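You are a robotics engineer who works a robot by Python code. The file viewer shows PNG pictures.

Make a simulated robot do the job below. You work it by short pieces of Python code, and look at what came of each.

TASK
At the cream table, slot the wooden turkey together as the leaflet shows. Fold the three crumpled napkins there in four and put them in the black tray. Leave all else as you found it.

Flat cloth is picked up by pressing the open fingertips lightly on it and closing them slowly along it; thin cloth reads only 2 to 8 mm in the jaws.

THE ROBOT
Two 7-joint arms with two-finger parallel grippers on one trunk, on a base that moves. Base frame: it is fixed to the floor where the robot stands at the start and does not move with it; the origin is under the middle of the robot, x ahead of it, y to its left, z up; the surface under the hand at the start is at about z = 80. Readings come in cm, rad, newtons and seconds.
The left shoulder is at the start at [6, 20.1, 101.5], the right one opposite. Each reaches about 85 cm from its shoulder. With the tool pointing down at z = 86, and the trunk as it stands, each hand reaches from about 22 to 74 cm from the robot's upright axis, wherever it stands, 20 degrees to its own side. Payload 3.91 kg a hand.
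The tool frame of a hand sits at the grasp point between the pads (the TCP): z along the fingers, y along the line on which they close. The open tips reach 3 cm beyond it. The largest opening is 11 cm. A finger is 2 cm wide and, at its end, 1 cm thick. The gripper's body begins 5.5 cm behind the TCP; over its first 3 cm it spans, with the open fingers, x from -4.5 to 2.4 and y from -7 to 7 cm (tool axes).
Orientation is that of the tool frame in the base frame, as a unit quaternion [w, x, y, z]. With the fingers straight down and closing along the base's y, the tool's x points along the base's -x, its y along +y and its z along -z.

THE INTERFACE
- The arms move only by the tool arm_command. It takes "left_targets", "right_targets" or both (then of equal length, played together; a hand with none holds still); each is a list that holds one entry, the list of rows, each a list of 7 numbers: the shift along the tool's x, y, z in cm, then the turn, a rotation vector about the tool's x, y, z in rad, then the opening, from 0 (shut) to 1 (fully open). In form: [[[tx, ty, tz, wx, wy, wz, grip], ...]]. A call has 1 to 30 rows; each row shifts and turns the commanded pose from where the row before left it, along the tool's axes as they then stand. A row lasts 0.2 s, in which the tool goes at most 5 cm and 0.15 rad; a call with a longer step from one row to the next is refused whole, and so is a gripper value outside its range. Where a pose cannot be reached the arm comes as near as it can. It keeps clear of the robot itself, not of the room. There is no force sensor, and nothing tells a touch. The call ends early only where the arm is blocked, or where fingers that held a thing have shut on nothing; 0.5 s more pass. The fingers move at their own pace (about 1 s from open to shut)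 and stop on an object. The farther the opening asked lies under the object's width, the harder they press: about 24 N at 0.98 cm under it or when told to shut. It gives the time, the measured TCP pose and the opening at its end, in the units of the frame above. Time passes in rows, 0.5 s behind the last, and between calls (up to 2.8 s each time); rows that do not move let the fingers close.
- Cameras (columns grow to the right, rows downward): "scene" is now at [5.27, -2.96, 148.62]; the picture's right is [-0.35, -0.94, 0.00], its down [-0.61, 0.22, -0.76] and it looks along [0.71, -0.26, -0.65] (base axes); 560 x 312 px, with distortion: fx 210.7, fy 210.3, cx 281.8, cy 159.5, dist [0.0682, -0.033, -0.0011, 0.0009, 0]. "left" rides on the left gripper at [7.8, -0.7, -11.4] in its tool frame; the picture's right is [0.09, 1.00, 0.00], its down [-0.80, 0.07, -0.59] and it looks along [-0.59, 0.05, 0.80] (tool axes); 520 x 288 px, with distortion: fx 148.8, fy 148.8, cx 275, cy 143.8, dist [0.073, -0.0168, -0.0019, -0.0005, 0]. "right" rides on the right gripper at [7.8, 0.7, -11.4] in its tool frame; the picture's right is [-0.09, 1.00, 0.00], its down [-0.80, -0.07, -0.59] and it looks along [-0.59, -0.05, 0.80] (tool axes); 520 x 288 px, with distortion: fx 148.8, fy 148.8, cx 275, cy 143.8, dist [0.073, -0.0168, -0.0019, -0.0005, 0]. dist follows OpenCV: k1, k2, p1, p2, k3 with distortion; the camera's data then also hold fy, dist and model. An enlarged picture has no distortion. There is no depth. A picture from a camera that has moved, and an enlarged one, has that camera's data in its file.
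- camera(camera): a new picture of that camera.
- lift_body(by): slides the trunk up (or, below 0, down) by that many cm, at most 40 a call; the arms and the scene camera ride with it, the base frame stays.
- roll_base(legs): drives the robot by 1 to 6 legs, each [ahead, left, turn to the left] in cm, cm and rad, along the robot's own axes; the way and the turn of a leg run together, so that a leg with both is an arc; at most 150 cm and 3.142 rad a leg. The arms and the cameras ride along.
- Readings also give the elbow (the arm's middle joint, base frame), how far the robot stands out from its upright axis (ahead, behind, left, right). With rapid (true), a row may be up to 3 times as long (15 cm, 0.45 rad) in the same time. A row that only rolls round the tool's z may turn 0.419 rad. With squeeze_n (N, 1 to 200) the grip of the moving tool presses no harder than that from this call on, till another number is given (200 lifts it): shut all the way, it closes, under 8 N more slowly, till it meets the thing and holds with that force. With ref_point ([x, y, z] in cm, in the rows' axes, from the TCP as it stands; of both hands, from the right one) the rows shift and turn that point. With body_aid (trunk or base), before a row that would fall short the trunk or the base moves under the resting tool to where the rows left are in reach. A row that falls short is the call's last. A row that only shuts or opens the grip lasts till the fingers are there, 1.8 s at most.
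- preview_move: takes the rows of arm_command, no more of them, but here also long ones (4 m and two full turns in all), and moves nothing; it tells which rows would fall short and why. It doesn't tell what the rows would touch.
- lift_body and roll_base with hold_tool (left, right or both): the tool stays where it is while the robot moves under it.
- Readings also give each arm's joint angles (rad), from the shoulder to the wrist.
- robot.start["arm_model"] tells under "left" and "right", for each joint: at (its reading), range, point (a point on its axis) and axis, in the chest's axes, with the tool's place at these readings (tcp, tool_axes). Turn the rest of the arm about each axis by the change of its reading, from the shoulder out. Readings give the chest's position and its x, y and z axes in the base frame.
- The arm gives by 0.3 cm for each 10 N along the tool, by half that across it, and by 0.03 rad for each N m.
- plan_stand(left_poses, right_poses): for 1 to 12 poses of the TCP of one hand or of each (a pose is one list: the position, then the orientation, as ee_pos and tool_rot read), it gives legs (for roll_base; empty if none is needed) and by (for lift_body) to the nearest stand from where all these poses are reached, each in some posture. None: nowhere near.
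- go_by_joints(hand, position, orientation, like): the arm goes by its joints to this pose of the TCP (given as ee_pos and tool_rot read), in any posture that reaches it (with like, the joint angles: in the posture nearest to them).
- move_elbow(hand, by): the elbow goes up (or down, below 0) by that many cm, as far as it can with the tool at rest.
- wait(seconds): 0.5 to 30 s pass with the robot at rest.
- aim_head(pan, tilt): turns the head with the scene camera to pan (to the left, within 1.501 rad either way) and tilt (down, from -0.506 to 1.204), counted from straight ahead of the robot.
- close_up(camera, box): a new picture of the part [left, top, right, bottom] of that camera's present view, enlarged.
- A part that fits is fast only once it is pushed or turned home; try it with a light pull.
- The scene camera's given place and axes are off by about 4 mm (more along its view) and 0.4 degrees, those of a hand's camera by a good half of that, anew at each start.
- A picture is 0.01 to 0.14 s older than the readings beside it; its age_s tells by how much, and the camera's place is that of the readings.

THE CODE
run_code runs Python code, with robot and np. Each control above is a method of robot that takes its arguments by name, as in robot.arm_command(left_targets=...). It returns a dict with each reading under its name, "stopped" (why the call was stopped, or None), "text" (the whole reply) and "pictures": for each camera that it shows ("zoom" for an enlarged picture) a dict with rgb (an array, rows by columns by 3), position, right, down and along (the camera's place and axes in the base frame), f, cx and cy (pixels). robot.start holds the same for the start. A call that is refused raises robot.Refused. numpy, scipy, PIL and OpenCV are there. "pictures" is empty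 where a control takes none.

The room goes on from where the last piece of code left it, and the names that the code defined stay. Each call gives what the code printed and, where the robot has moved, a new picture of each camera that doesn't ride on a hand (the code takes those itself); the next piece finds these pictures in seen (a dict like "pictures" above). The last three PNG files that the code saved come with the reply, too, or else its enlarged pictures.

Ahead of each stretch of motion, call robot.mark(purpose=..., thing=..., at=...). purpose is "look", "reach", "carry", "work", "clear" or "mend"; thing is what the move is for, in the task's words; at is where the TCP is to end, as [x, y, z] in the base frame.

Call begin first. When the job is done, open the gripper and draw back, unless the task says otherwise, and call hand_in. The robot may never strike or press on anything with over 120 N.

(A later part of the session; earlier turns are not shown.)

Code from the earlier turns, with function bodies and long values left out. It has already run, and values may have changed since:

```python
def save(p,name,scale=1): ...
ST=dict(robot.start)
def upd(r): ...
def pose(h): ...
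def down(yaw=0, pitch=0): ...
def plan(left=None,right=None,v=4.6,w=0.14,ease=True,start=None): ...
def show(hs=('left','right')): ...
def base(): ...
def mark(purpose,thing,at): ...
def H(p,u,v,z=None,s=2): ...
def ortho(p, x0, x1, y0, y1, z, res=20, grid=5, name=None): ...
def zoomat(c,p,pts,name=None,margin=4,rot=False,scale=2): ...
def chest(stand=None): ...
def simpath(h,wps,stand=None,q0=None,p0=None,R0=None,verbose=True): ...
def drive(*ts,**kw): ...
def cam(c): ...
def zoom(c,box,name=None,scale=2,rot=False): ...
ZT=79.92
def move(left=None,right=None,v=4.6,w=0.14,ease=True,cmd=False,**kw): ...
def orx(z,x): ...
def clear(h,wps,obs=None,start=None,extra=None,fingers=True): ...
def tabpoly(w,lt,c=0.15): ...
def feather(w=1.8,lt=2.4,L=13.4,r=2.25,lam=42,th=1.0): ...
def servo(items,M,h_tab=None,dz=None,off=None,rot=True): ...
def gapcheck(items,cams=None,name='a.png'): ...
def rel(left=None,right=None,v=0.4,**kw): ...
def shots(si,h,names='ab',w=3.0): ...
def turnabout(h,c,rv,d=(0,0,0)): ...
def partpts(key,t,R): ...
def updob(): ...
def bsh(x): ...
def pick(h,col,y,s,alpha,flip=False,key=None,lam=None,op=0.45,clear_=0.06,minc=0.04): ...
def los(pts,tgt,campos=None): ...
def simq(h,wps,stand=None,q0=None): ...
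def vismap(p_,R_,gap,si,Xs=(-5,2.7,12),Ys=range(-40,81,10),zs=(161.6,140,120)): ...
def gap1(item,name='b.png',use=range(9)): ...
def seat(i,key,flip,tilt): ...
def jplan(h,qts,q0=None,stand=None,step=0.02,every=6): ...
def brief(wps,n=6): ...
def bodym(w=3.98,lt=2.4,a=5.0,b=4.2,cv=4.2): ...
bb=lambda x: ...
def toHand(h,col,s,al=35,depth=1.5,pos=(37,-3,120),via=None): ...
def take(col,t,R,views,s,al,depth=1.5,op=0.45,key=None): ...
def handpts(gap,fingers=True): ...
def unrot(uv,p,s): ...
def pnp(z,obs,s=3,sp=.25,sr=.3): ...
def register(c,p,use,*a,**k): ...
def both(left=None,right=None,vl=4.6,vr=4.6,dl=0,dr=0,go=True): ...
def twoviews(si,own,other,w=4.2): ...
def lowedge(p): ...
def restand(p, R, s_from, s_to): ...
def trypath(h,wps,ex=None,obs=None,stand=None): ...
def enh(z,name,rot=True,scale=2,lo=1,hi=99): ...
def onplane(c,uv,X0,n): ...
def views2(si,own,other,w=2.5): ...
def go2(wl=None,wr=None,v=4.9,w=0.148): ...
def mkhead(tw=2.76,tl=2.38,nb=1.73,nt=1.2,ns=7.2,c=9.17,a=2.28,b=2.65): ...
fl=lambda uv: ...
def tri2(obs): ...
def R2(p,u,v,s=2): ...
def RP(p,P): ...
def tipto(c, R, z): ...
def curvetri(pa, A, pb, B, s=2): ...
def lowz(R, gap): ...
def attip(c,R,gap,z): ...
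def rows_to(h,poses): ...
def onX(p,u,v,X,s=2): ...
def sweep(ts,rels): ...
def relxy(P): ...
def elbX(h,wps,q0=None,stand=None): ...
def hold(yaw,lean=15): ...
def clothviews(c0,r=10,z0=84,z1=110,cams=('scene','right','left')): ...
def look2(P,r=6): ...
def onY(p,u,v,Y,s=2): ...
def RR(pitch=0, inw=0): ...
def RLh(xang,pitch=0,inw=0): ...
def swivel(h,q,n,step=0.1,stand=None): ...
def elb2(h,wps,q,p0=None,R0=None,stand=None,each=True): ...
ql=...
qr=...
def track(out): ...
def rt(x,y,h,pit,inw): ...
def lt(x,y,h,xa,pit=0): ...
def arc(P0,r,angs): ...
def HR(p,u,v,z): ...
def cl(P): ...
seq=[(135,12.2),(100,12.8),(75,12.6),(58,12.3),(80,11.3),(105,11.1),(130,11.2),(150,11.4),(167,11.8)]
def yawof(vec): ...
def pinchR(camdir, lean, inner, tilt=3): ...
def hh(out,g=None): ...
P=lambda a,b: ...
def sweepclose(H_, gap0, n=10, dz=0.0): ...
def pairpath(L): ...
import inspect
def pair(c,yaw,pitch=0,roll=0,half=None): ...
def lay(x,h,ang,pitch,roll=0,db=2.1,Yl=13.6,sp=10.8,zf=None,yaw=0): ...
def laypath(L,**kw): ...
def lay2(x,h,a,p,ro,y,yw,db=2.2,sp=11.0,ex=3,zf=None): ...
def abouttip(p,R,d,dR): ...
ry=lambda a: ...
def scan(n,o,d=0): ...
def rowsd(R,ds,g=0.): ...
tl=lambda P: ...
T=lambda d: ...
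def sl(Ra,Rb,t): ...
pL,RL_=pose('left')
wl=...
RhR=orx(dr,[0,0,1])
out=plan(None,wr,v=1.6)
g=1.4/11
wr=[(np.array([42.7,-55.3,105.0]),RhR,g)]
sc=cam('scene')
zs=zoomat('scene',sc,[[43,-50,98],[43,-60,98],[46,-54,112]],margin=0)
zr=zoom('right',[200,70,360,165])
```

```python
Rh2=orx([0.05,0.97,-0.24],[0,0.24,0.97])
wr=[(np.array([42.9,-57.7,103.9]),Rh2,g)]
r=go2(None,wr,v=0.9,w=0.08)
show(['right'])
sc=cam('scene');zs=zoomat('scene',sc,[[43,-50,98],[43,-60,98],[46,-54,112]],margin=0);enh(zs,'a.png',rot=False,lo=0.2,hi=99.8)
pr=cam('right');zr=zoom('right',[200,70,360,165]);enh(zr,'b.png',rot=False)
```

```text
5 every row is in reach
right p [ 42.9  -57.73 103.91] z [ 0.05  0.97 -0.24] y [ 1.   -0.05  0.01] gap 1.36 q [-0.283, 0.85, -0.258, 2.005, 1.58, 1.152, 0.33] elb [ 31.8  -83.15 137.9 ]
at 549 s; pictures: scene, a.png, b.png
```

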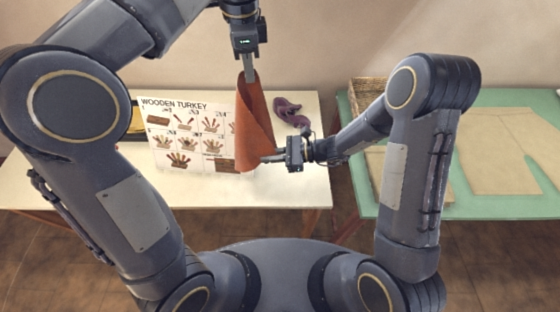

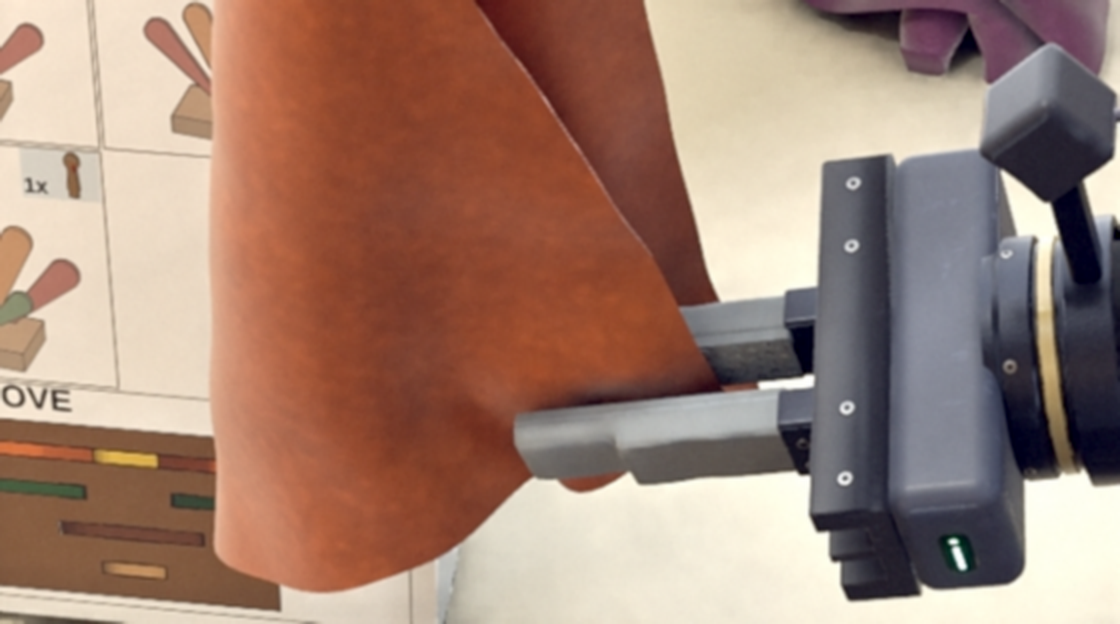

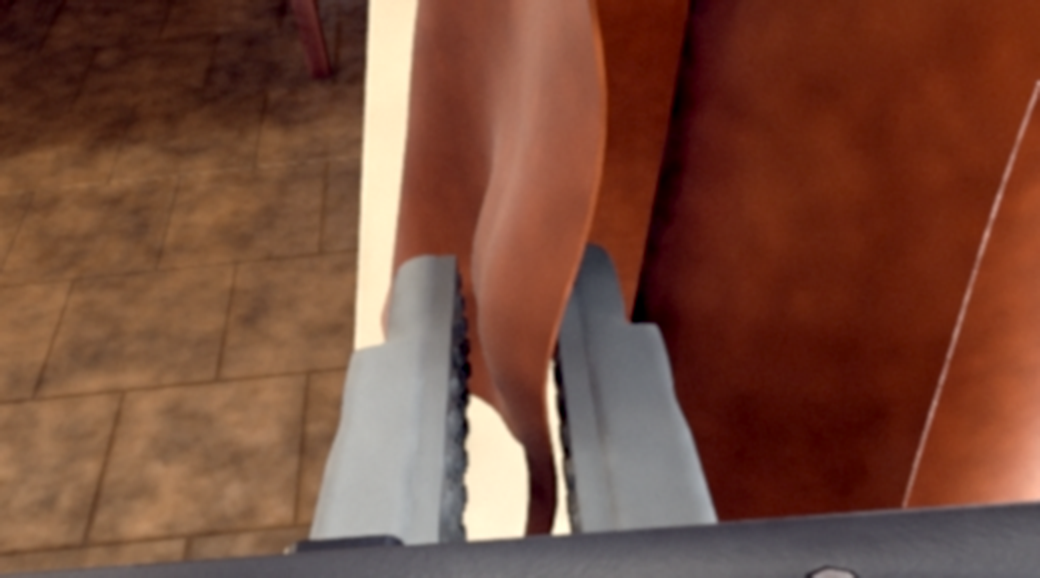

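```python
pR,RR_=pose('right');g=2.0/11
wr=[(pR+RR_.apply([0.0,0.3,-0.4]),Rh2,g),(pR+RR_.apply([0.0,0.6,-2.2]),Rh2,g)]
r=go2(None,wr,v=0.7,w=0.08)
show(['right'])
sc=cam('scene');zs=zoomat('scene',sc,[[43,-50,98],[43,-60,98],[46,-54,112]],margin=0);enh(zs,'a.png',rot=False,lo=0.2,hi=99.8)
pr=cam('right');zr=zoom('right',[200,70,360,165]);enh(zr,'b.png',rot=False)
```

```text
5 every row is in reach
right p [ 43.37 -59.9  104.5 ] z [ 0.05  0.97 -0.24] y [ 1.   -0.05  0.01] gap 1.96 q [-0.253, 0.815, -0.288, 1.998, 1.513, 1.176, 0.368] elb [ 31.18 -84.27 138.4 ]
at 551 s; pictures: scene, a.png, b.png
```

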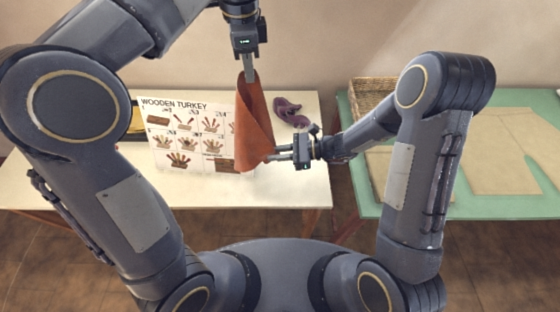

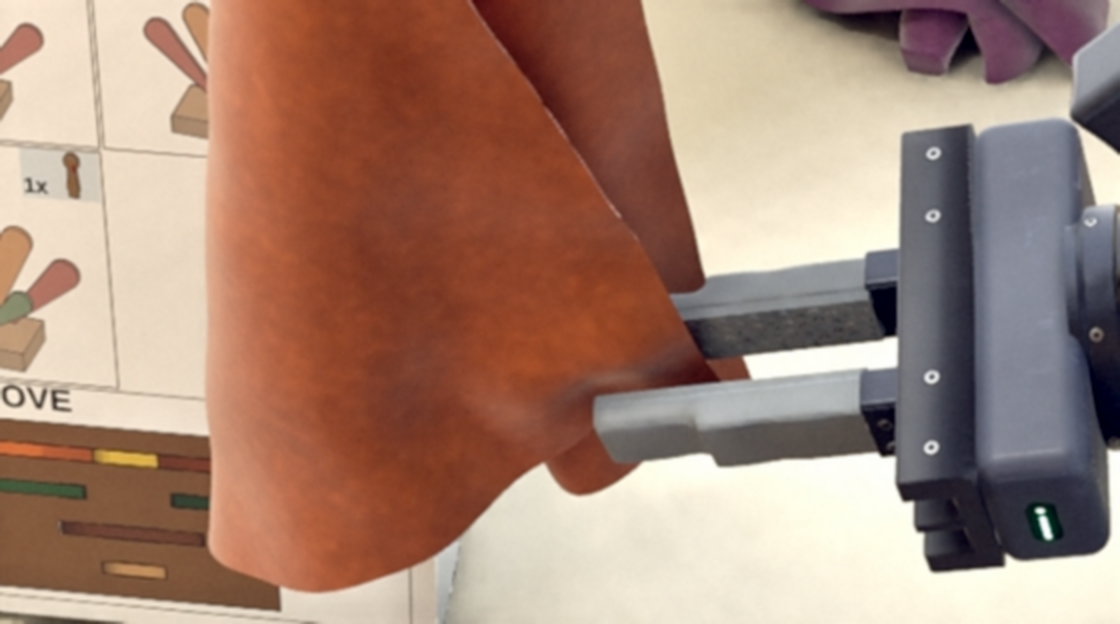

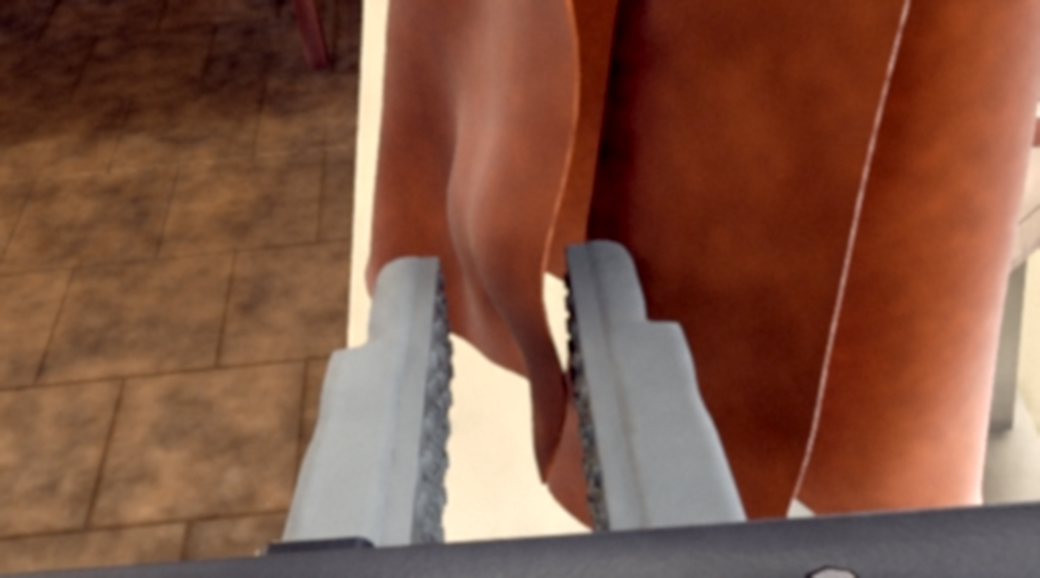

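```python
pR,RR_=pose('right');tr_=lambda P:RR_.inv().apply(np.array(P)-pR).round(2)
h_=curvetri(zr,[(577,100),(555,220),(545,300),(563,380)],zs,[(540,90),(600,180),(640,240),(680,315),(715,378),(740,420)]);print(tr_(h_))
b_=curvetri(zr,[(455,333),(490,358),(527,377)],zs,[(470,520),(510,480),(547,462),(595,430),(640,410)]);print(tr_(b_))
o,r_=R2(zr,543,482);ot=RR_.inv().apply(o-pR);rt_=RR_.inv().apply(r_)
for x_ in(-1,-1.5,-2,-2.5,-3): print(ot+rt_*(x_-ot[0])/rt_[0])
```

```text
(577, 100) [ 44.6  -57.95 108.08] [0.01, 0.01] [645. 250.]
(555, 220) [ 44.21 -58.53 106.66] [0.01, 0.01] [670. 295.]
(545, 300) [ 43.99 -58.93 105.59] [0.0, 0.0] [686. 325.]
(563, 380) [ 44.21 -59.23 104.22] [0.01, 0.01] [698. 348.]
[[ 3.95  1.18  1.07]
 [ 2.43  0.8   0.84]
 [ 1.3   0.59  0.7 ]
 [-0.1   0.8   0.75]]
(455, 333) [ 42.37 -53.77 100.26] [0.0, 0.0] [506. 484.]
(490, 358) [ 43.07 -53.71  99.28] [0.02, 0.02] [509. 481.]
(527, 377) [ 43.73 -56.18 101.03] [0.1, 0.1] [594. 431.]
[[-2.61 -1.34  6.92]
 [-3.55 -0.65  7.26]
 [-2.45  0.14  4.47]]
[-1.    0.37 -0.59]
[-1.5   0.37  0.03]
[-2.    0.37  0.65]
[-2.5   0.37  1.27]
[-3.    0.37  1.89]
at 551 s; pictures: none, as the robot has not moved
```

```python
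T=lambda d:pR+RR_.apply(d)
mark('reach','corner of the orange napkin',T([-0.35,0.5,0.5]))
r=move(None,[(T([-0.3,0.1,0.5]),RR_,1.7/11),(T([-0.35,0.35,0.55]),RR_,0.6/11),(T([-0.35,0.5,0.55]),RR_,0)],v=0.25,ease=False)
show(['right'])
sc=cam('scene');zs=zoomat('scene',sc,[[43,-50,98],[43,-60,98],[46,-54,112]],margin=0);enh(zs,'a.png',rot=False,lo=0.2,hi=99.8)
pr=cam('right');zr=zoom('right',[200,70,360,165]);enh(zr,'b.png',rot=False)
```

```text
right p [ 43.91 -59.46 103.96] z [ 0.06  0.97 -0.25] y [ 1.   -0.06  0.01] gap 0.17 q [-0.251, 0.838, -0.279, 1.981, 1.532, 1.168, 0.365] elb [ 31.61 -83.99 137.9 ]
at 554 s; pictures: scene, a.png, b.png
```

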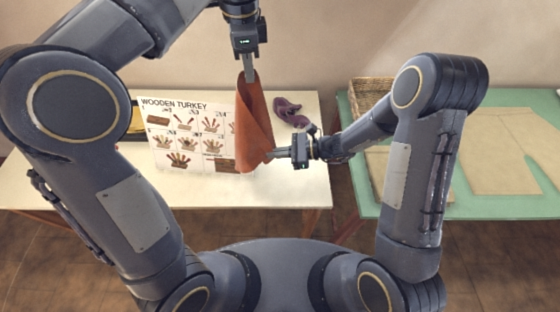

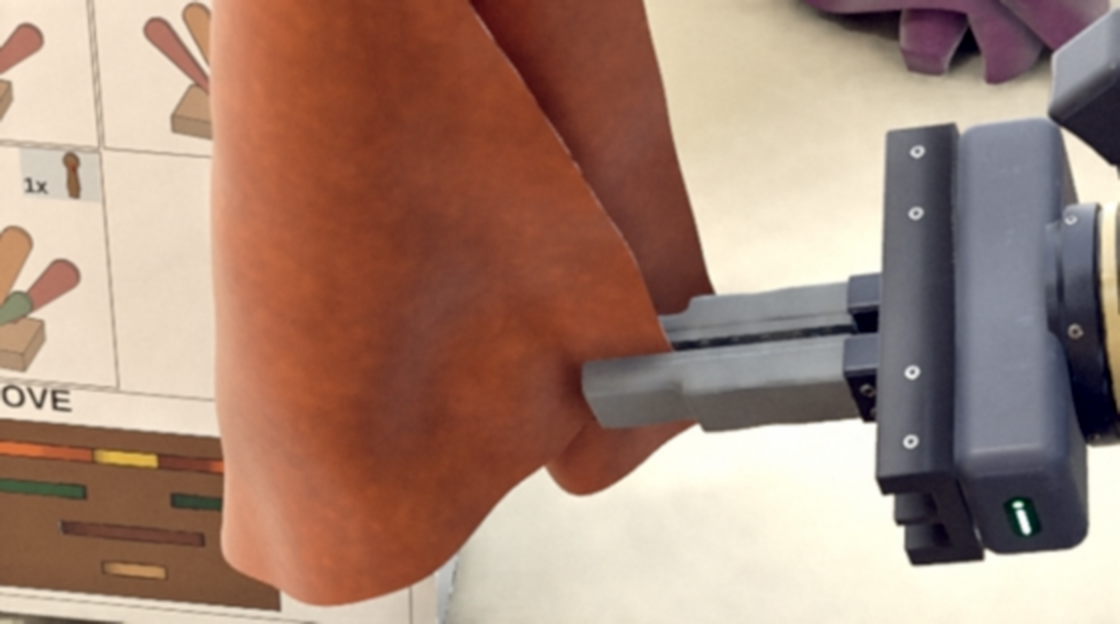

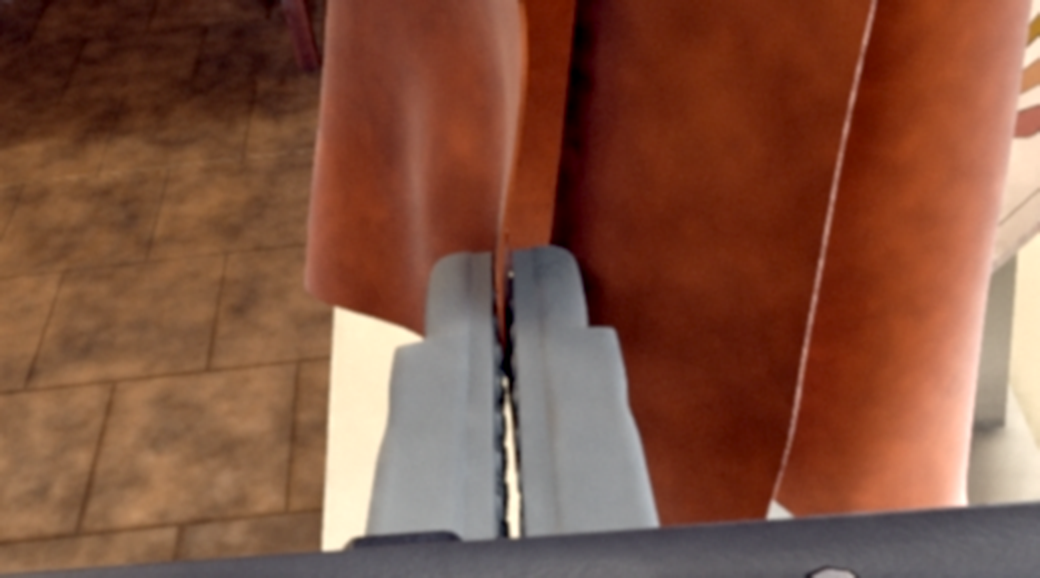

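```python
FS=(60,87,-90)
XL,XR=94.3,64.8
def two(y,h,pit,inw=-6,dy=0,dh=0,xl=None,xr=None):
    Rl=RLh(180,pit,inw);Rr=RR(pit,inw)
    return (np.array([XL if xl is None else xl,y+dy,ZT+h+dh])-Rl.apply([0,0,3]),Rl,0),(np.array([XR if xr is None else xr,y,ZT+h])-Rr.apply([0,0,3]),Rr,0)
b=base();S0_=(b[0],b[1],np.degrees(b[2]));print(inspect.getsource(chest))
hl,hr=two(48,44,10)
tL=restand(hl[0],hl[1],FS,S0_);tR=restand(hr[0],hr[1],FS,S0_);print(tL[0],tR[0],tL[1].as_matrix(),tR[1].as_matrix())
pL,RL_=pose('left');pR,RR_=pose('right')
ya=[-40,0,45]
wl=[(pL+(tL[0]-pL)*t,sl(down(a),tL[1],max(0,t-0.4)*0.5),0) for t,a in zip((0.15,0.4,0.7),ya)]+[(*tL,0)]
wr=[(pR+(tR[0]-pR)*t,sl(RR_,tR[1],t),0) for t in(0.25,0.5,0.75,1)]
for a,c in zip(wl,wr): print(np.linalg.norm(a[0]-c[0]))
ql=simpath('left',wl);qr=simpath('right',wr);out=plan(wl,wr,v=3,w=0.148);hh(out);print(len(out['left']))
print(robot.preview_move(left_targets=[out['left'][:30]],right_targets=[out['right'][:30]])['text'])
seq=[two(49.5,31.5,5),two(44,26,10),two(34,18,20),two(23.5,10.7,30),two(32.5,12.5,30),two(41,9,30),two(46.2,1.5,30)]
elb2('left',[s[0] for s in seq],ql,stand=FS);elb2('right',[s[1] for s in seq],qr,stand=FS)
```

```text
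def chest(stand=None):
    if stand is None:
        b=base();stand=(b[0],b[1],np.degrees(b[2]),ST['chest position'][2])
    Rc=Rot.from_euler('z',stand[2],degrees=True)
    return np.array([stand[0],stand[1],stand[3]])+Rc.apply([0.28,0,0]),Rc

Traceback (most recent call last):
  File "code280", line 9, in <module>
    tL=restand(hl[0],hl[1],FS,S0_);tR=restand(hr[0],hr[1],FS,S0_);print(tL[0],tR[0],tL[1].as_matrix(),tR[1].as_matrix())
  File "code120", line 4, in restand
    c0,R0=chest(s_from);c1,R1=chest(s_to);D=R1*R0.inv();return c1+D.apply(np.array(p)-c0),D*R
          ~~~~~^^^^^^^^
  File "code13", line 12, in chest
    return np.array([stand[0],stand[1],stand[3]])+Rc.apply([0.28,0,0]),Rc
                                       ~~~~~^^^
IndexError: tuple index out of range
at 554 s; pictures: none, as the robot has not moved
```

```python
CZ=ST['chest position'][2];FS=(60,87,-90,CZ);S0_=(b[0],b[1],np.degrees(b[2]),CZ)
tL=restand(hl[0],hl[1],FS,S0_);tR=restand(hr[0],hr[1],FS,S0_);print(tL[0],tR[0],tL[1].as_matrix(),tR[1].as_matrix())
pL,RL_=pose('left');pR,RR_=pose('right')
ya=[-40,0,45]
wl=[(pL+(tL[0]-pL)*t,sl(down(a),tL[1],max(0,t-0.4)*0.5),0) for t,a in zip((0.15,0.4,0.7),ya)]+[(*tL,0)]
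wr=[(pR+(tR[0]-pR)*t,sl(RR_,tR[1],t),0) for t in(0.25,0.5,0.75,1)]
for a,c in zip(wl,wr): print(np.linalg.norm(a[0]-c[0]))
ql=simpath('left',wl);qr=simpath('right',wr);out=plan(wl,wr,v=3,w=0.148);hh(out);print(len(out['left']))
print(robot.preview_move(left_targets=[out['left'][:30]],right_targets=[out['right'][:30]])['text'])
seq=[two(49.5,31.5,5),two(44,26,10),two(34,18,20),two(23.5,10.7,30),two(32.5,12.5,30),two(41,9,30),two(46.2,1.5,30)]
elb2('left',[s[0] for s in seq],ql,stand=FS);elb2('right',[s[1] for s in seq],qr,stand=FS)
```

```text
[ 40.8  -27.65 126.86] [ 40.45 -56.53 126.86] [[ 0.01 -0.98  0.17]
 [-0.99  0.01  0.1 ]
 [-0.1  -0.17 -0.98]] [[ 0.03  0.98  0.17]
 [ 0.99 -0.01 -0.11]
 [-0.1   0.17 -0.98]]
22.391092892155672
20.1700218389019
22.826086977682486
28.87282922039407
left [ 47.8 -50.  129.8] err 0.00 q [-0.66  0.41 -0.3   1.18 -0.2   1.69 -0.32] elb [ 19. -39. 147.] wr [ 48. -50. 150.] leaf 30.6 margin 0.27
left [ 45.7 -43.4 128.9] err 0.00 q [-0.69  0.28 -0.45  1.33 -0.22  1.64  0.25] elb [ 16. -36. 147.] wr [ 46. -43. 149.] leaf 30.9 margin 0.33
left [ 43.3 -35.5 127.9] err 0.00 q [-0.71  0.13 -0.61  1.46 -0.28  1.58  1.01] elb [ 12. -32. 147.] wr [ 43. -36. 148.] leaf 31.7 margin 0.37
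left [ 40.8 -27.7 126.9] err 0.00 q [-0.71 -0.09 -0.65  1.62 -0.52  1.45  1.64] elb [  6. -28. 146.] wr [ 37. -30. 147.] leaf 33.0 margin 0.46
right [ 43.  -58.7 109.7] err 0.00 q [-0.58  0.54 -0.42  2.02  1.25  0.84  0.83] elb [ 22. -83. 145.] wr [ 41. -76. 121.] leaf 21.8 margin 0.63
right [ 42.2 -58.  115.4] err 0.00 q [-1.02  0.42 -0.65  1.88  0.64  0.79  1.58] elb [ 15. -81. 148.] wr [ 40. -70. 132.] leaf 23.8 margin 0.66
right [ 41.3 -57.3 121.1] err 0.00 q [-1.33  0.5  -0.83  1.64  0.22  1.09  2.04] elb [ 12. -77. 148.] wr [ 38. -62. 141.] leaf 26.7 margin 0.84
right [ 40.5 -56.5 126.9] err 0.00 q [-1.43  0.66 -0.88  1.33  0.02  1.49  2.18] elb [ 11. -71. 147.] wr [ 37. -54. 147.] leaf 30.5 margin 0.51
hand to hand (np.float64(5.6), 17)
22
every row is in reach
    left [ 94.  50. 114.] maxX 93 err 0.00 margin 0.66 j6 1.10 [-0.62  0.02 -0.77  1.92 -0.48  1.1   1.61] [ 91.  80. 146.]
    left [ 94.  45. 109.] maxX 89 err 0.00 margin 0.74 j6 0.78 [-0.5   0.26 -0.8   1.91 -0.29  0.78  1.47] [ 87.  73. 147.]
    left [ 94.  35. 101.] maxX 86 err 0.00 margin 0.78 j6 0.40 [-0.22  0.59 -0.61  1.78 -0.03  0.4   1.33] [ 86.  63. 142.]
    left [94. 25. 93.] maxX 87 err 0.00 margin 0.95 j6 0.17 [-0.01  0.89 -0.42  1.51  0.06  0.17  1.28] [ 87.  55. 135.]
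    left [94. 34. 95.] maxX 89 err 0.00 margin 0.78 j6 0.00 [-0.03  0.68 -0.44  1.87  0.03 -0.    1.24] [ 89.  60. 140.]
    left [94. 42. 92.] maxX 92 err 0.00 margin 0.50 j6 0.13 [ 0.12  0.64 -0.37  2.15 -0.04 -0.28  1.2 ] [ 92.  61. 139.]
    left [94. 48. 84.] maxX 95 err 0.00 margin 0.43 j6 0.44 [ 0.32  0.86 -0.3   2.23 -0.15 -0.6   1.21] [ 95.  57. 133.]
    right [ 65.  50. 114.] maxX 52 err 0.00 margin 0.62 j6 1.19 [-1.38  0.74 -0.82  1.62  0.11  1.19  2.16] [ 52.  77. 146.]
    right [ 65.  45. 109.] maxX 56 err 0.00 margin 0.87 j6 0.98 [-1.27  0.88 -0.79  1.61  0.13  0.98  2.12] [ 56.  73. 143.]
    right [ 65.  35. 101.] maxX 60 err 0.00 margin 0.90 j6 0.68 [-1.08  1.12 -0.76  1.49  0.16  0.68  2.09] [ 60.  67. 138.]
    right [65. 25. 93.] maxX 62 err 0.00 margin 0.66 j6 0.49 [-0.9   1.4  -0.78  1.22  0.18  0.49  2.13] [ 62.  60. 129.]
    right [65. 34. 95.] maxX 64 err 0.00 margin 0.73 j6 0.37 [-1.12  1.28 -0.79  1.58  0.19  0.37  2.18] [ 64.  67. 134.]
    right [65. 42. 92.] maxX 66 err 0.00 margin 0.72 j6 0.20 [-1.3   1.31 -0.76  1.83  0.25  0.2   2.28] [ 66.  72. 134.]
    right [65. 48. 84.] maxX 70 err 0.00 margin 0.57 j6 0.03 [-1.36  1.49 -0.66  1.89  0.34  0.03  2.38] [ 70.  74. 128.]
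at 554 s; pictures: scene
```

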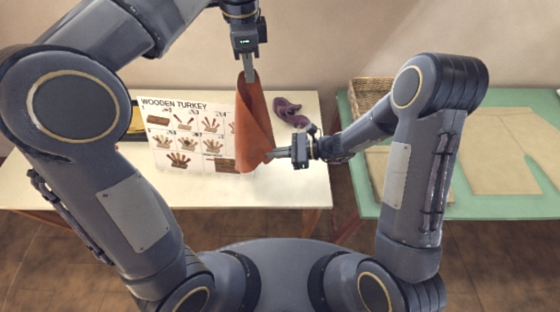

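```python
mark('work','spread the orange napkin',wl[-1][0])
r=move(wl,wr,v=3,w=0.148)
show()
sc=cam('scene');save(sc,'a.png',2)
pl=cam('left');save(pl,'b.png',2)
pr=cam('right');save(pr,'c.png',2)
```

```text
left p [ 40.8  -27.67 126.83] z [ 0.18  0.1  -0.98] y [-0.98  0.01 -0.18] gap 0.17 q [-0.634, -0.077, -0.592, 1.606, -0.503, 1.438, 1.616] elb [  5.91 -28.6  145.7 ]
right p [ 40.41 -56.56 126.93] z [ 0.17 -0.11 -0.98] y [ 0.98 -0.01  0.18] gap 0.17 q [-1.438, 0.679, -0.915, 1.307, 0.051, 1.497, 2.154] elb [ 10.31 -71.12 146.5 ]
at 561 s; pictures: scene, a.png, b.png, c.png
```

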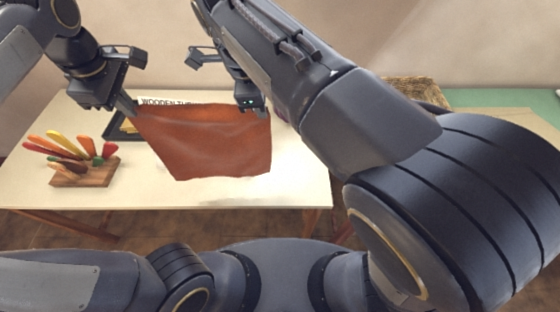

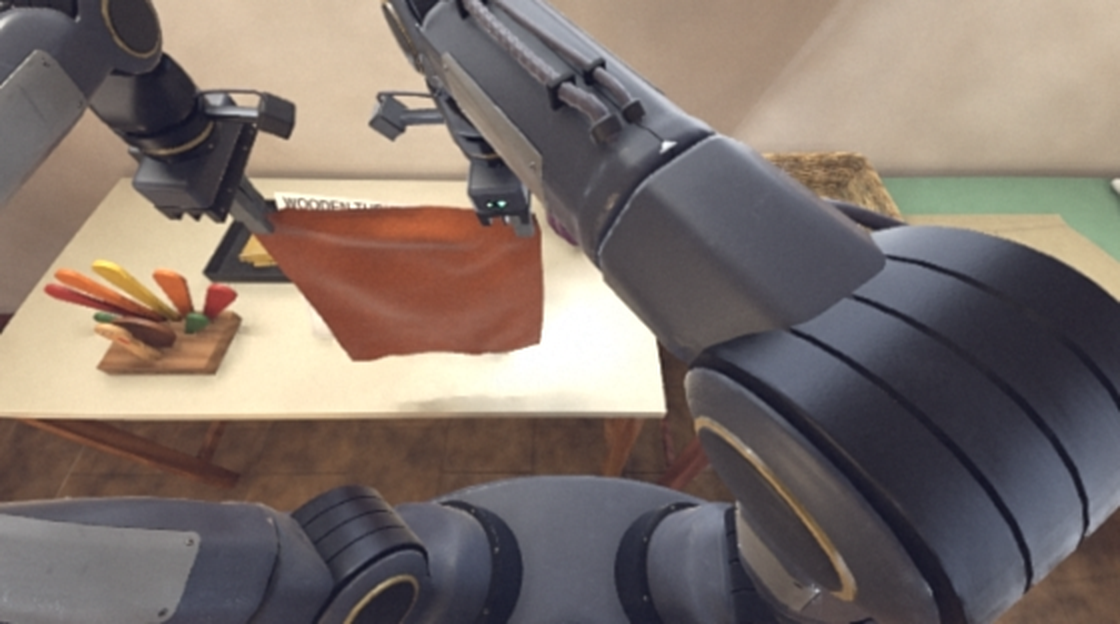

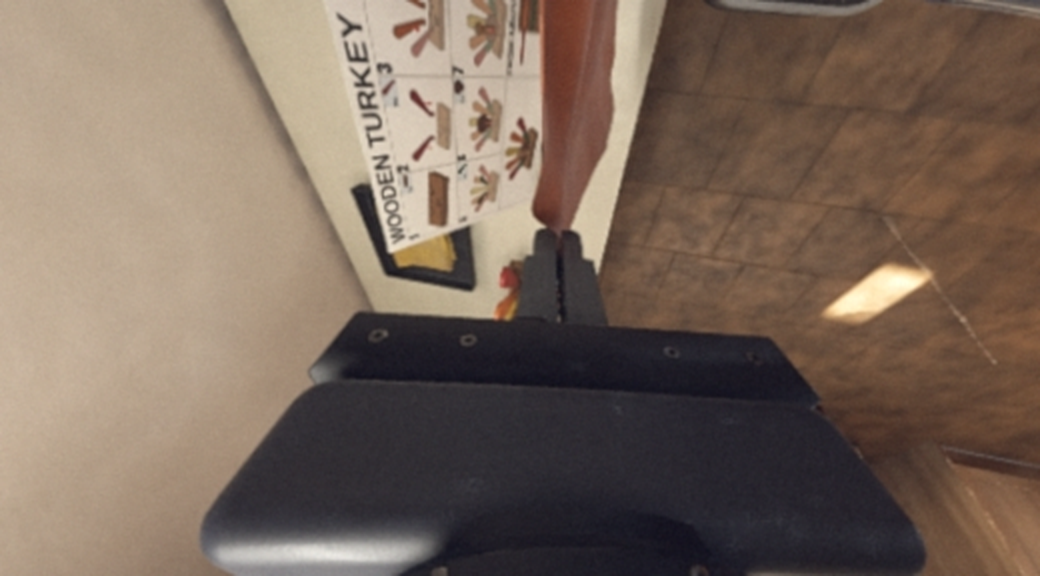

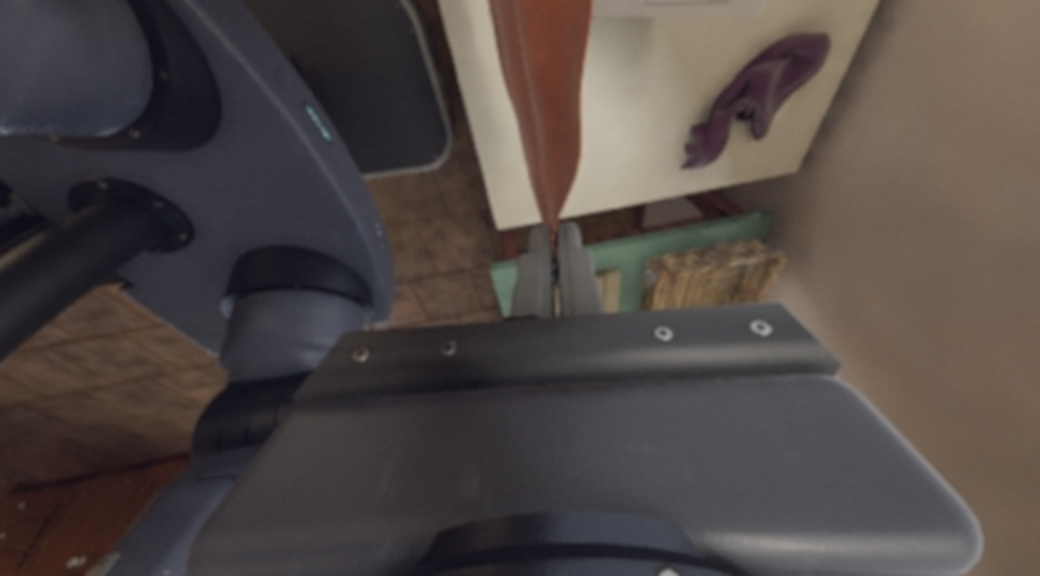

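```python
P3=zoomat('right',pr,[[76,-55,80],[99,-75,86],[76,-75,80],[99,-55,80]]);enh(P3,'c.png',rot=False,lo=0.1,hi=70)
route=[(-3,-20,-1),(-3,34,-3),(-2,68,-25),(29,99,-60),(60,87,-90)]
sweep(route,[(39,2),(39,36),(4,40)])
```

```text
[  0. -48.] -1 leg 76 [array([ 39., -46.]), array([ 40., -12.]), array([ 5., -8.])]
[ -1. -34.] -1 leg 64 [array([ 38., -33.]), array([38.,  1.]), array([3., 6.])]
[ -3. -20.] -1 leg 52 [array([ 36., -19.]), array([37., 15.]), array([ 2., 20.])]
[-3. -2.] -2 leg 36 [array([36., -1.]), array([37., 33.]), array([ 2., 38.])]
[-3. 16.] -2 leg 23 [array([36., 16.]), array([37., 50.]), array([ 2., 55.])]
[-3. 34.] -3 leg 14 [array([36., 34.]), array([38., 68.]), array([ 3., 74.])]
[-4. 45.] -10 leg 13 [array([35., 40.]), array([41., 74.]), array([ 7., 84.])]
[-4. 57.] -18 leg 14 [array([34., 47.]), array([44., 79.]), array([12., 93.])]
[-2. 68.] -25 leg 15 [array([34., 53.]), array([49., 84.]), array([ 19., 103.])]
[ 6. 80.] -37 leg 14 [array([39., 59.]), array([59., 86.]), array([ 33., 110.])]
[16. 91.] -48 leg 14 [array([44., 63.]), array([69., 86.]), array([ 49., 114.])]
[29. 99.] -60 leg 16 [array([50., 66.]), array([80., 83.]), array([ 66., 116.])]
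[40. 97.] -70 leg 12 [array([55., 61.]), array([87., 73.]), array([ 79., 107.])]
[50. 93.] -80 leg 9 [array([59., 55.]), array([93., 61.]), array([90., 96.])]
[60. 87.] -90 leg 6 [array([62., 48.]), array([96., 48.]), array([100.,  83.])]
at 561 s; pictures: c.png
```

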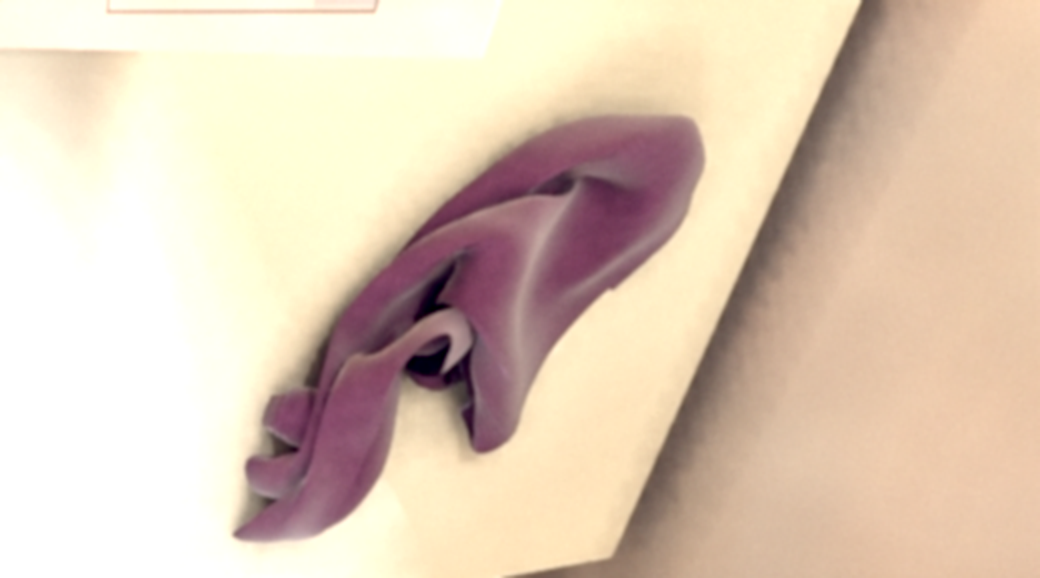

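```python
mark('carry','orange napkin to the free end of the table',hl[0])
r=drive((-3,-20,-1),(-3,34,-3),(-2,68,-25),(29,99,-60))
r=drive((60,87,-90))
r=upd(robot.aim_head(pan=0.35,tilt=1.0))
show()
sc=cam('scene');save(sc,'a.png',2)
```

```text
base [29.14 98.6 ] -60.2 None
base [60.12 87.3 ] -89.6 None
left p [ 94.73  48.57 126.8 ] z [ 0.1  -0.17 -0.98] y [-0.01  0.98 -0.18] gap 0.17 q [-0.634, -0.077, -0.59, 1.607, -0.503, 1.438, 1.62] elb [ 93.29  83.43 145.7 ]
right p [ 65.85  48.5  126.89] z [-0.1  -0.18 -0.98] y [ 0.01 -0.98  0.18] gap 0.17 q [-1.44, 0.679, -0.915, 1.311, 0.049, 1.496, 2.154] elb [ 50.71  78.37 146.5 ]
at 576 s; pictures: scene, a.png
```

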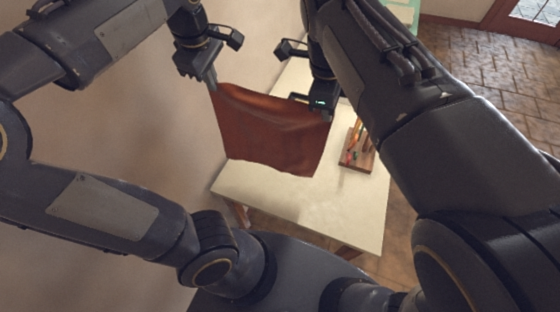

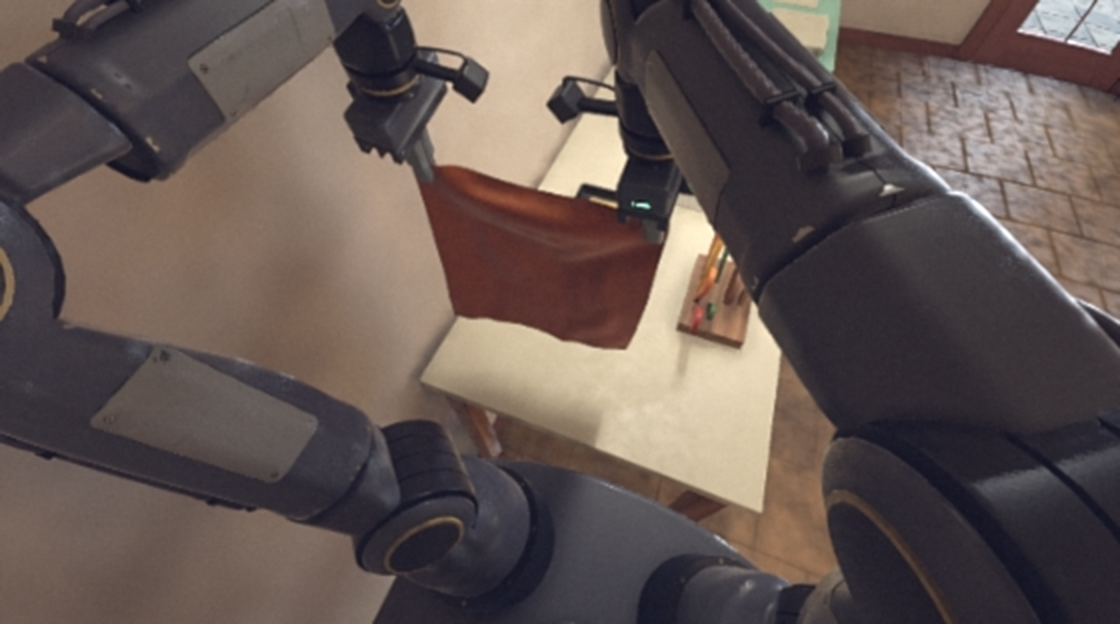

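```python
XL,XR=94.6,64.4
a=two(50,32.5,5,inw=-4)
elb2('left',[a[0]],np.array(ST['left_joint angles']));
mark('work','lay the orange napkin down',a[1][0])
r=move([a[0]],[a[1]],v=2.5)
show()
sc=cam('scene');zs=zoomat('scene',sc,[[61,50,80],[98,50,80],[61,50,116],[98,50,116]],margin=2);enh(zs,'a.png',rot=False,lo=0.2,hi=99.8)
pl=cam('left');save(pl,'b.png',2)
pr=cam('right');save(pr,'c.png',2)
```

```text
left [ 94.  50. 115.] maxX 93 err 0.00 margin 0.66 j6 1.14 [-0.55  0.   -0.7   1.88 -0.44  1.14  1.56] [ 92.  81. 146.]
left p [ 94.38  50.28 115.36] z [ 0.07 -0.09 -0.99] y [-0.    1.   -0.09] gap 0.17 q [-0.529, -0.009, -0.674, 1.888, -0.447, 1.141, 1.576] elb [ 91.98  81.6  146.3 ]
right p [ 64.67  50.26 115.4 ] z [-0.07 -0.09 -0.99] y [ 0.   -1.    0.09] gap 0.17 q [-1.407, 0.695, -0.855, 1.646, 0.126, 1.189, 2.136] elb [ 51.11  77.66 146.3 ]
at 578 s; pictures: scene, a.png, b.png, c.png
```

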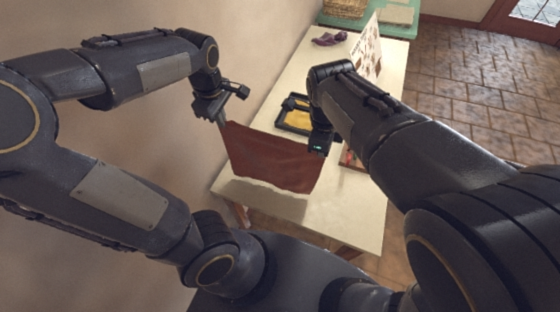

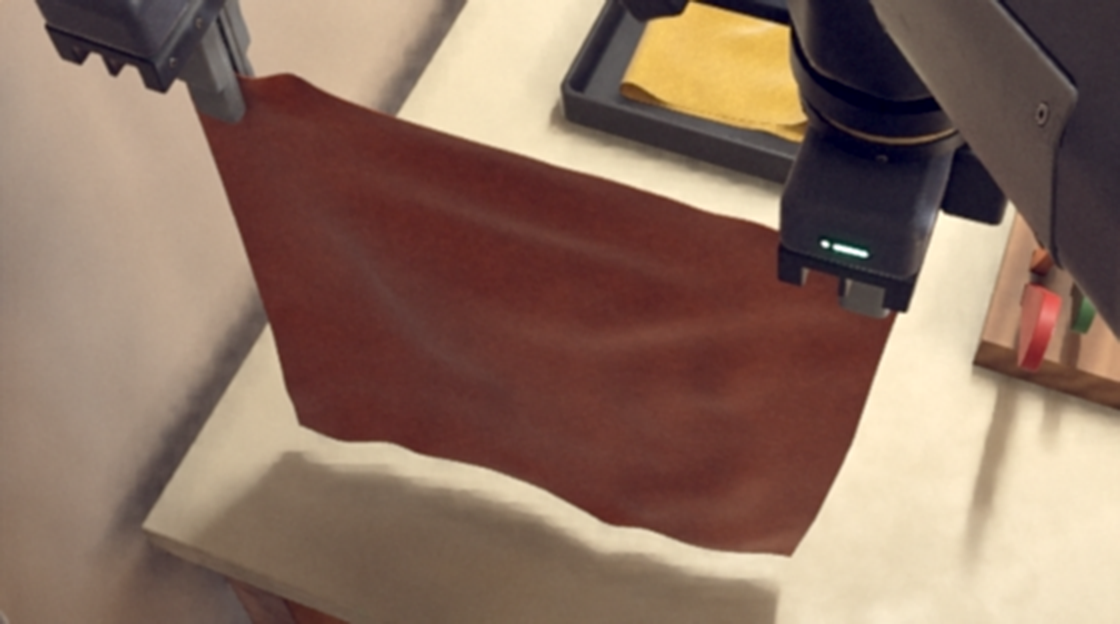

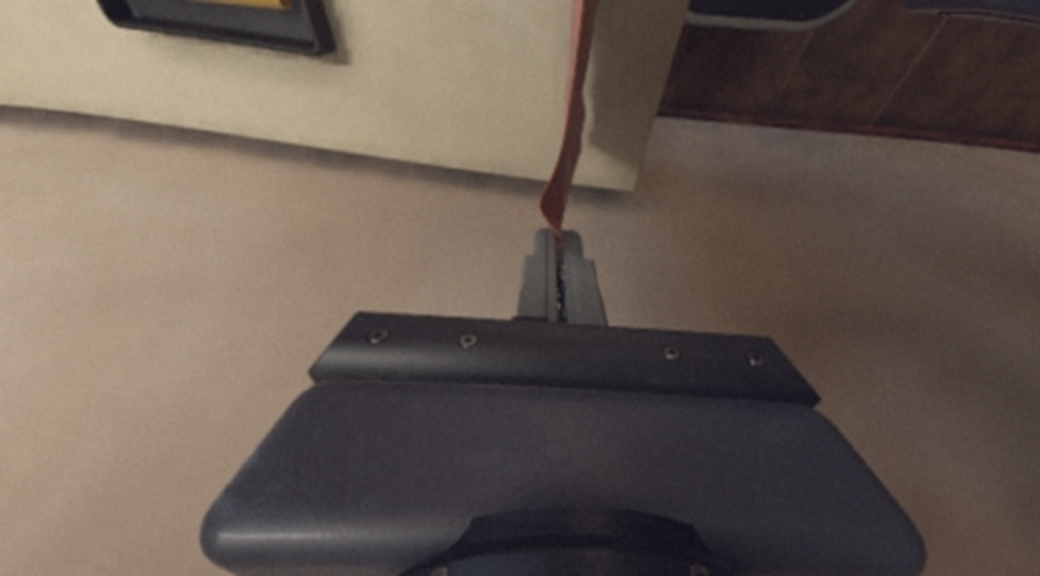

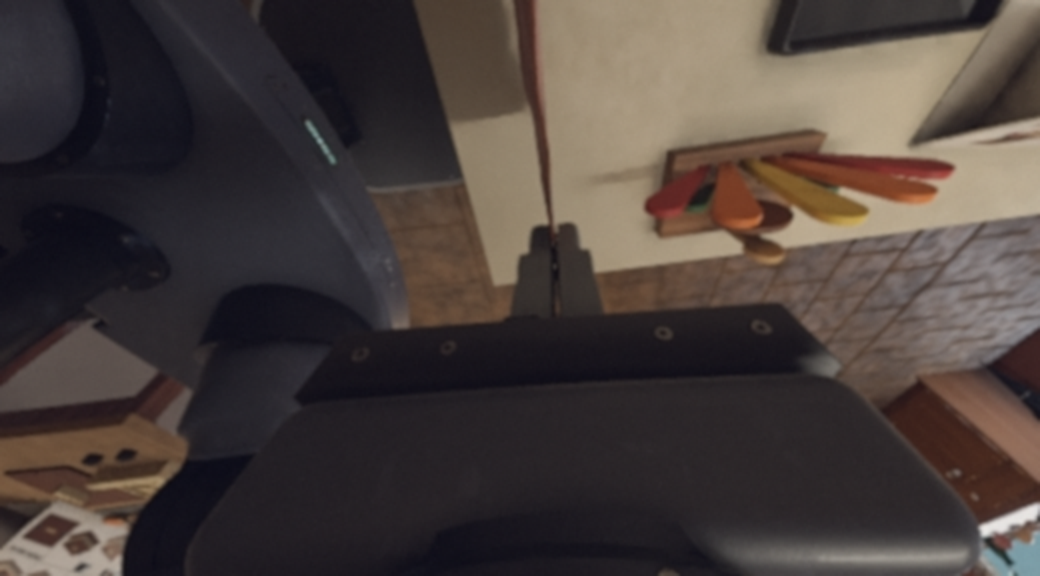

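```python
for uv in[(300,423),(791,555),(190,95),(895,318),(240,76)]: print(onY(zs,*uv,50))
seq=[two(48.6,30.3,6,-4),two(44,26,10,-4),two(34,17.8,20,-4),two(24.2,10.2,30,-4)]
wl=[s[0] for s in seq];wr=[s[1] for s in seq]
clear('right',wr);clear('left',wl)
mark('work','lay the orange napkin down',wr[-1][0])
r=move(wl,wr,v=2.4)
show()
sc=cam('scene');zs=zoomat('scene',sc,[[61,52,80],[98,52,80],[61,22,92],[98,22,92]],margin=2);enh(zs,'a.png',rot=False,lo=0.2,hi=99.8)
pl=cam('left');save(pl,'b.png',2)
pr=cam('right');save(pr,'c.png',2)
```

```text
[98.29 50.   79.14]
[64.94 50.   84.75]
[ 97.12  50.   111.54]
[ 63.41  50.   110.94]
[ 93.85  50.   114.06]
{'leaflet': (np.float64(31.9), array([64.6, 25.7, 92.7]), array([-1.,  2.,  3.])), 'turkey': (np.float64(5.0), array([64.6, 25.7, 92.7]), array([-4.7, -0.6, -7.5])), 'block': (np.float64(8.6), array([64.6, 25.7, 92.7]), array([-1., -2.,  3.])), 'tray': (np.float64(8.7), array([64.6, 25.7, 92.7]), array([1., 1., 3.])), 'wall': (np.float64(29.6), array([ 64.6,  49.3, 113.8]), array([ 10. ,   0. , -14.5]))}
{'leaflet': (np.float64(40.9), array([94.4, 25.7, 92.7]), array([ 2.4, -5.8, -5.5])), 'turkey': (np.float64(28.3), array([94.4, 25.7, 92.7]), array([ 10. ,   1.2, -10.5])), 'block': (np.float64(31.4), array([94.4, 25.7, 92.7]), array([ 10. ,   2.3, -10.5])), 'tray': (np.float64(8.1), array([94.4, 25.7, 92.7]), array([ 1., -1.,  3.])), 'wall': (np.float64(6.6), array([ 94.4,  49.8, 114.5]), array([-4.7, -1.8, -7.5]))}
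left p [94.36 25.67 92.78] z [ 0.07 -0.5  -0.86] y [ 0.    0.87 -0.5 ] gap 0.17 q [0.051, 0.862, -0.347, 1.529, 0.037, 0.159, 1.251] elb [ 89.22  55.7  134.8 ]
right p [64.53 25.78 92.65] z [-0.07 -0.49 -0.87] y [-0.   -0.87  0.49] gap 0.17 q [-0.887, 1.363, -0.761, 1.288, 0.227, 0.428, 2.051] elb [ 61.81  60.33 129.9 ]
at 582 s; pictures: scene, a.png, b.png, c.png
```

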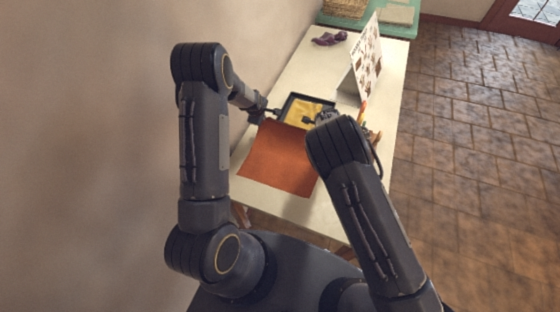

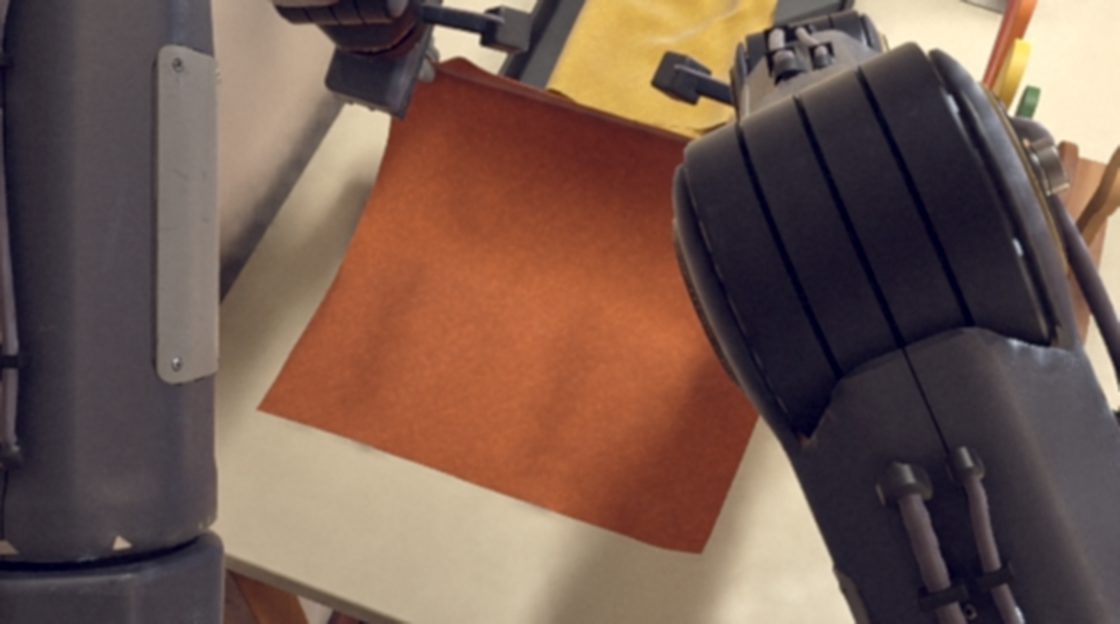

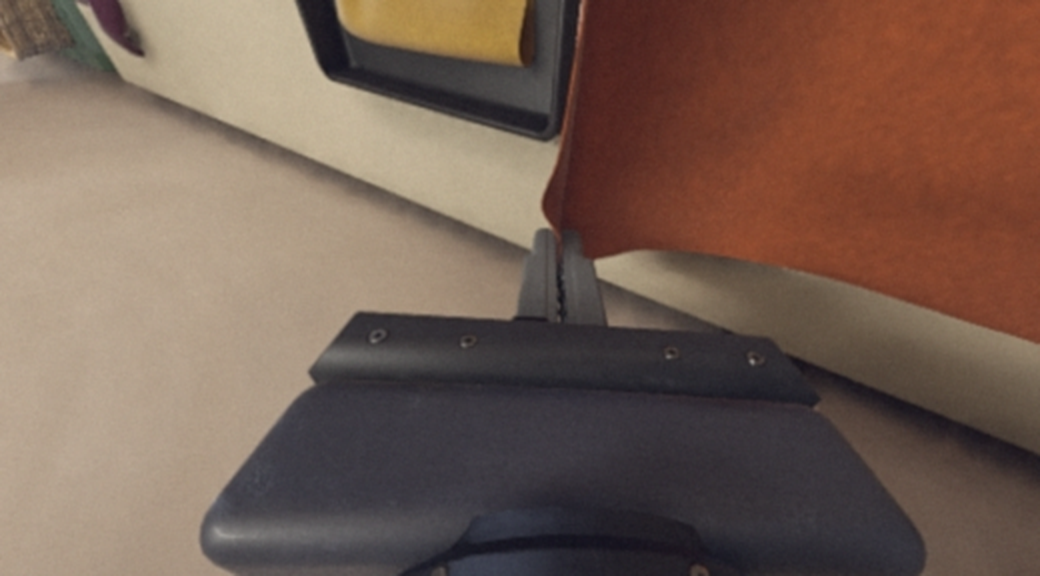

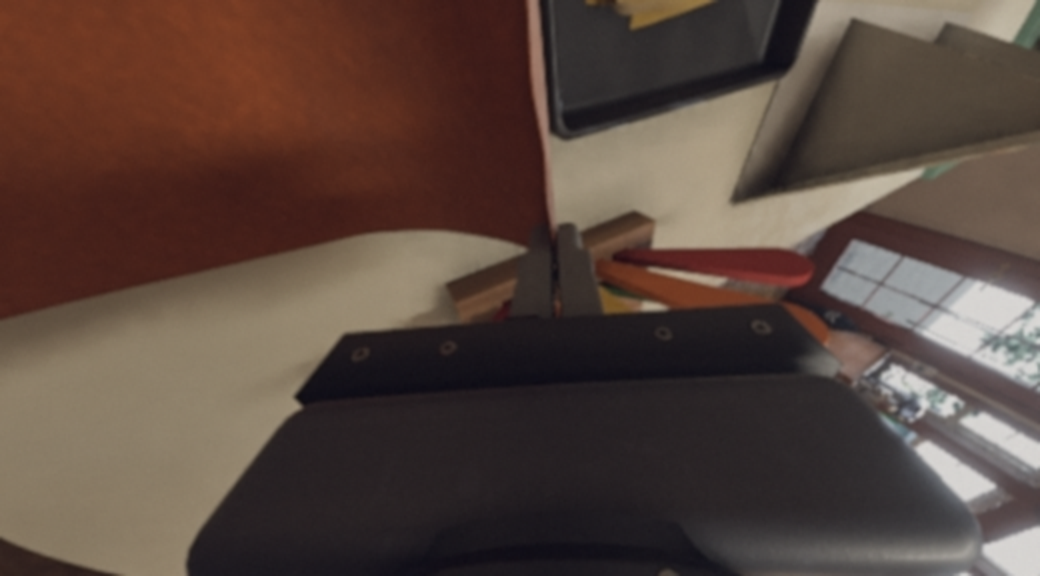

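```python
cL=H(zs,258,408,ZT+.15);cR=H(zs,702,553,ZT+.15);print(cL,cR,np.linalg.norm(cL-cR))
for uv in[(300,335),(340,270),(758,420),(480,485)]: print(H(zs,*uv,ZT+.15))
for uv in[(1035,340),(900,297),(780,265)]: print('l',H(pl,*uv,ZT+.15))
for uv in[(0,320),(150,285),(300,248)]: print('r',H(pr,*uv,ZT+.15))
im=ortho(zs,58,102,16,56,ZT+.15,res=18,grid=4,name='a.png')
```

```text
[97.04 50.13 80.07] [64.67 49.44 80.07] 32.37395788657623
[96.98 43.63 80.07]
[96.74 37.38 80.07]
[63.86 38.55 80.07]
[80.18 50.08 80.07]
l [96.63 47.14 80.07]
l [96.53 41.62 80.07]
l [96.75 35.79 80.07]
r [64.31 48.2  80.07]
r [63.87 43.01 80.07]
r [63.64 36.55 80.07]
at 582 s; pictures: a.png
```

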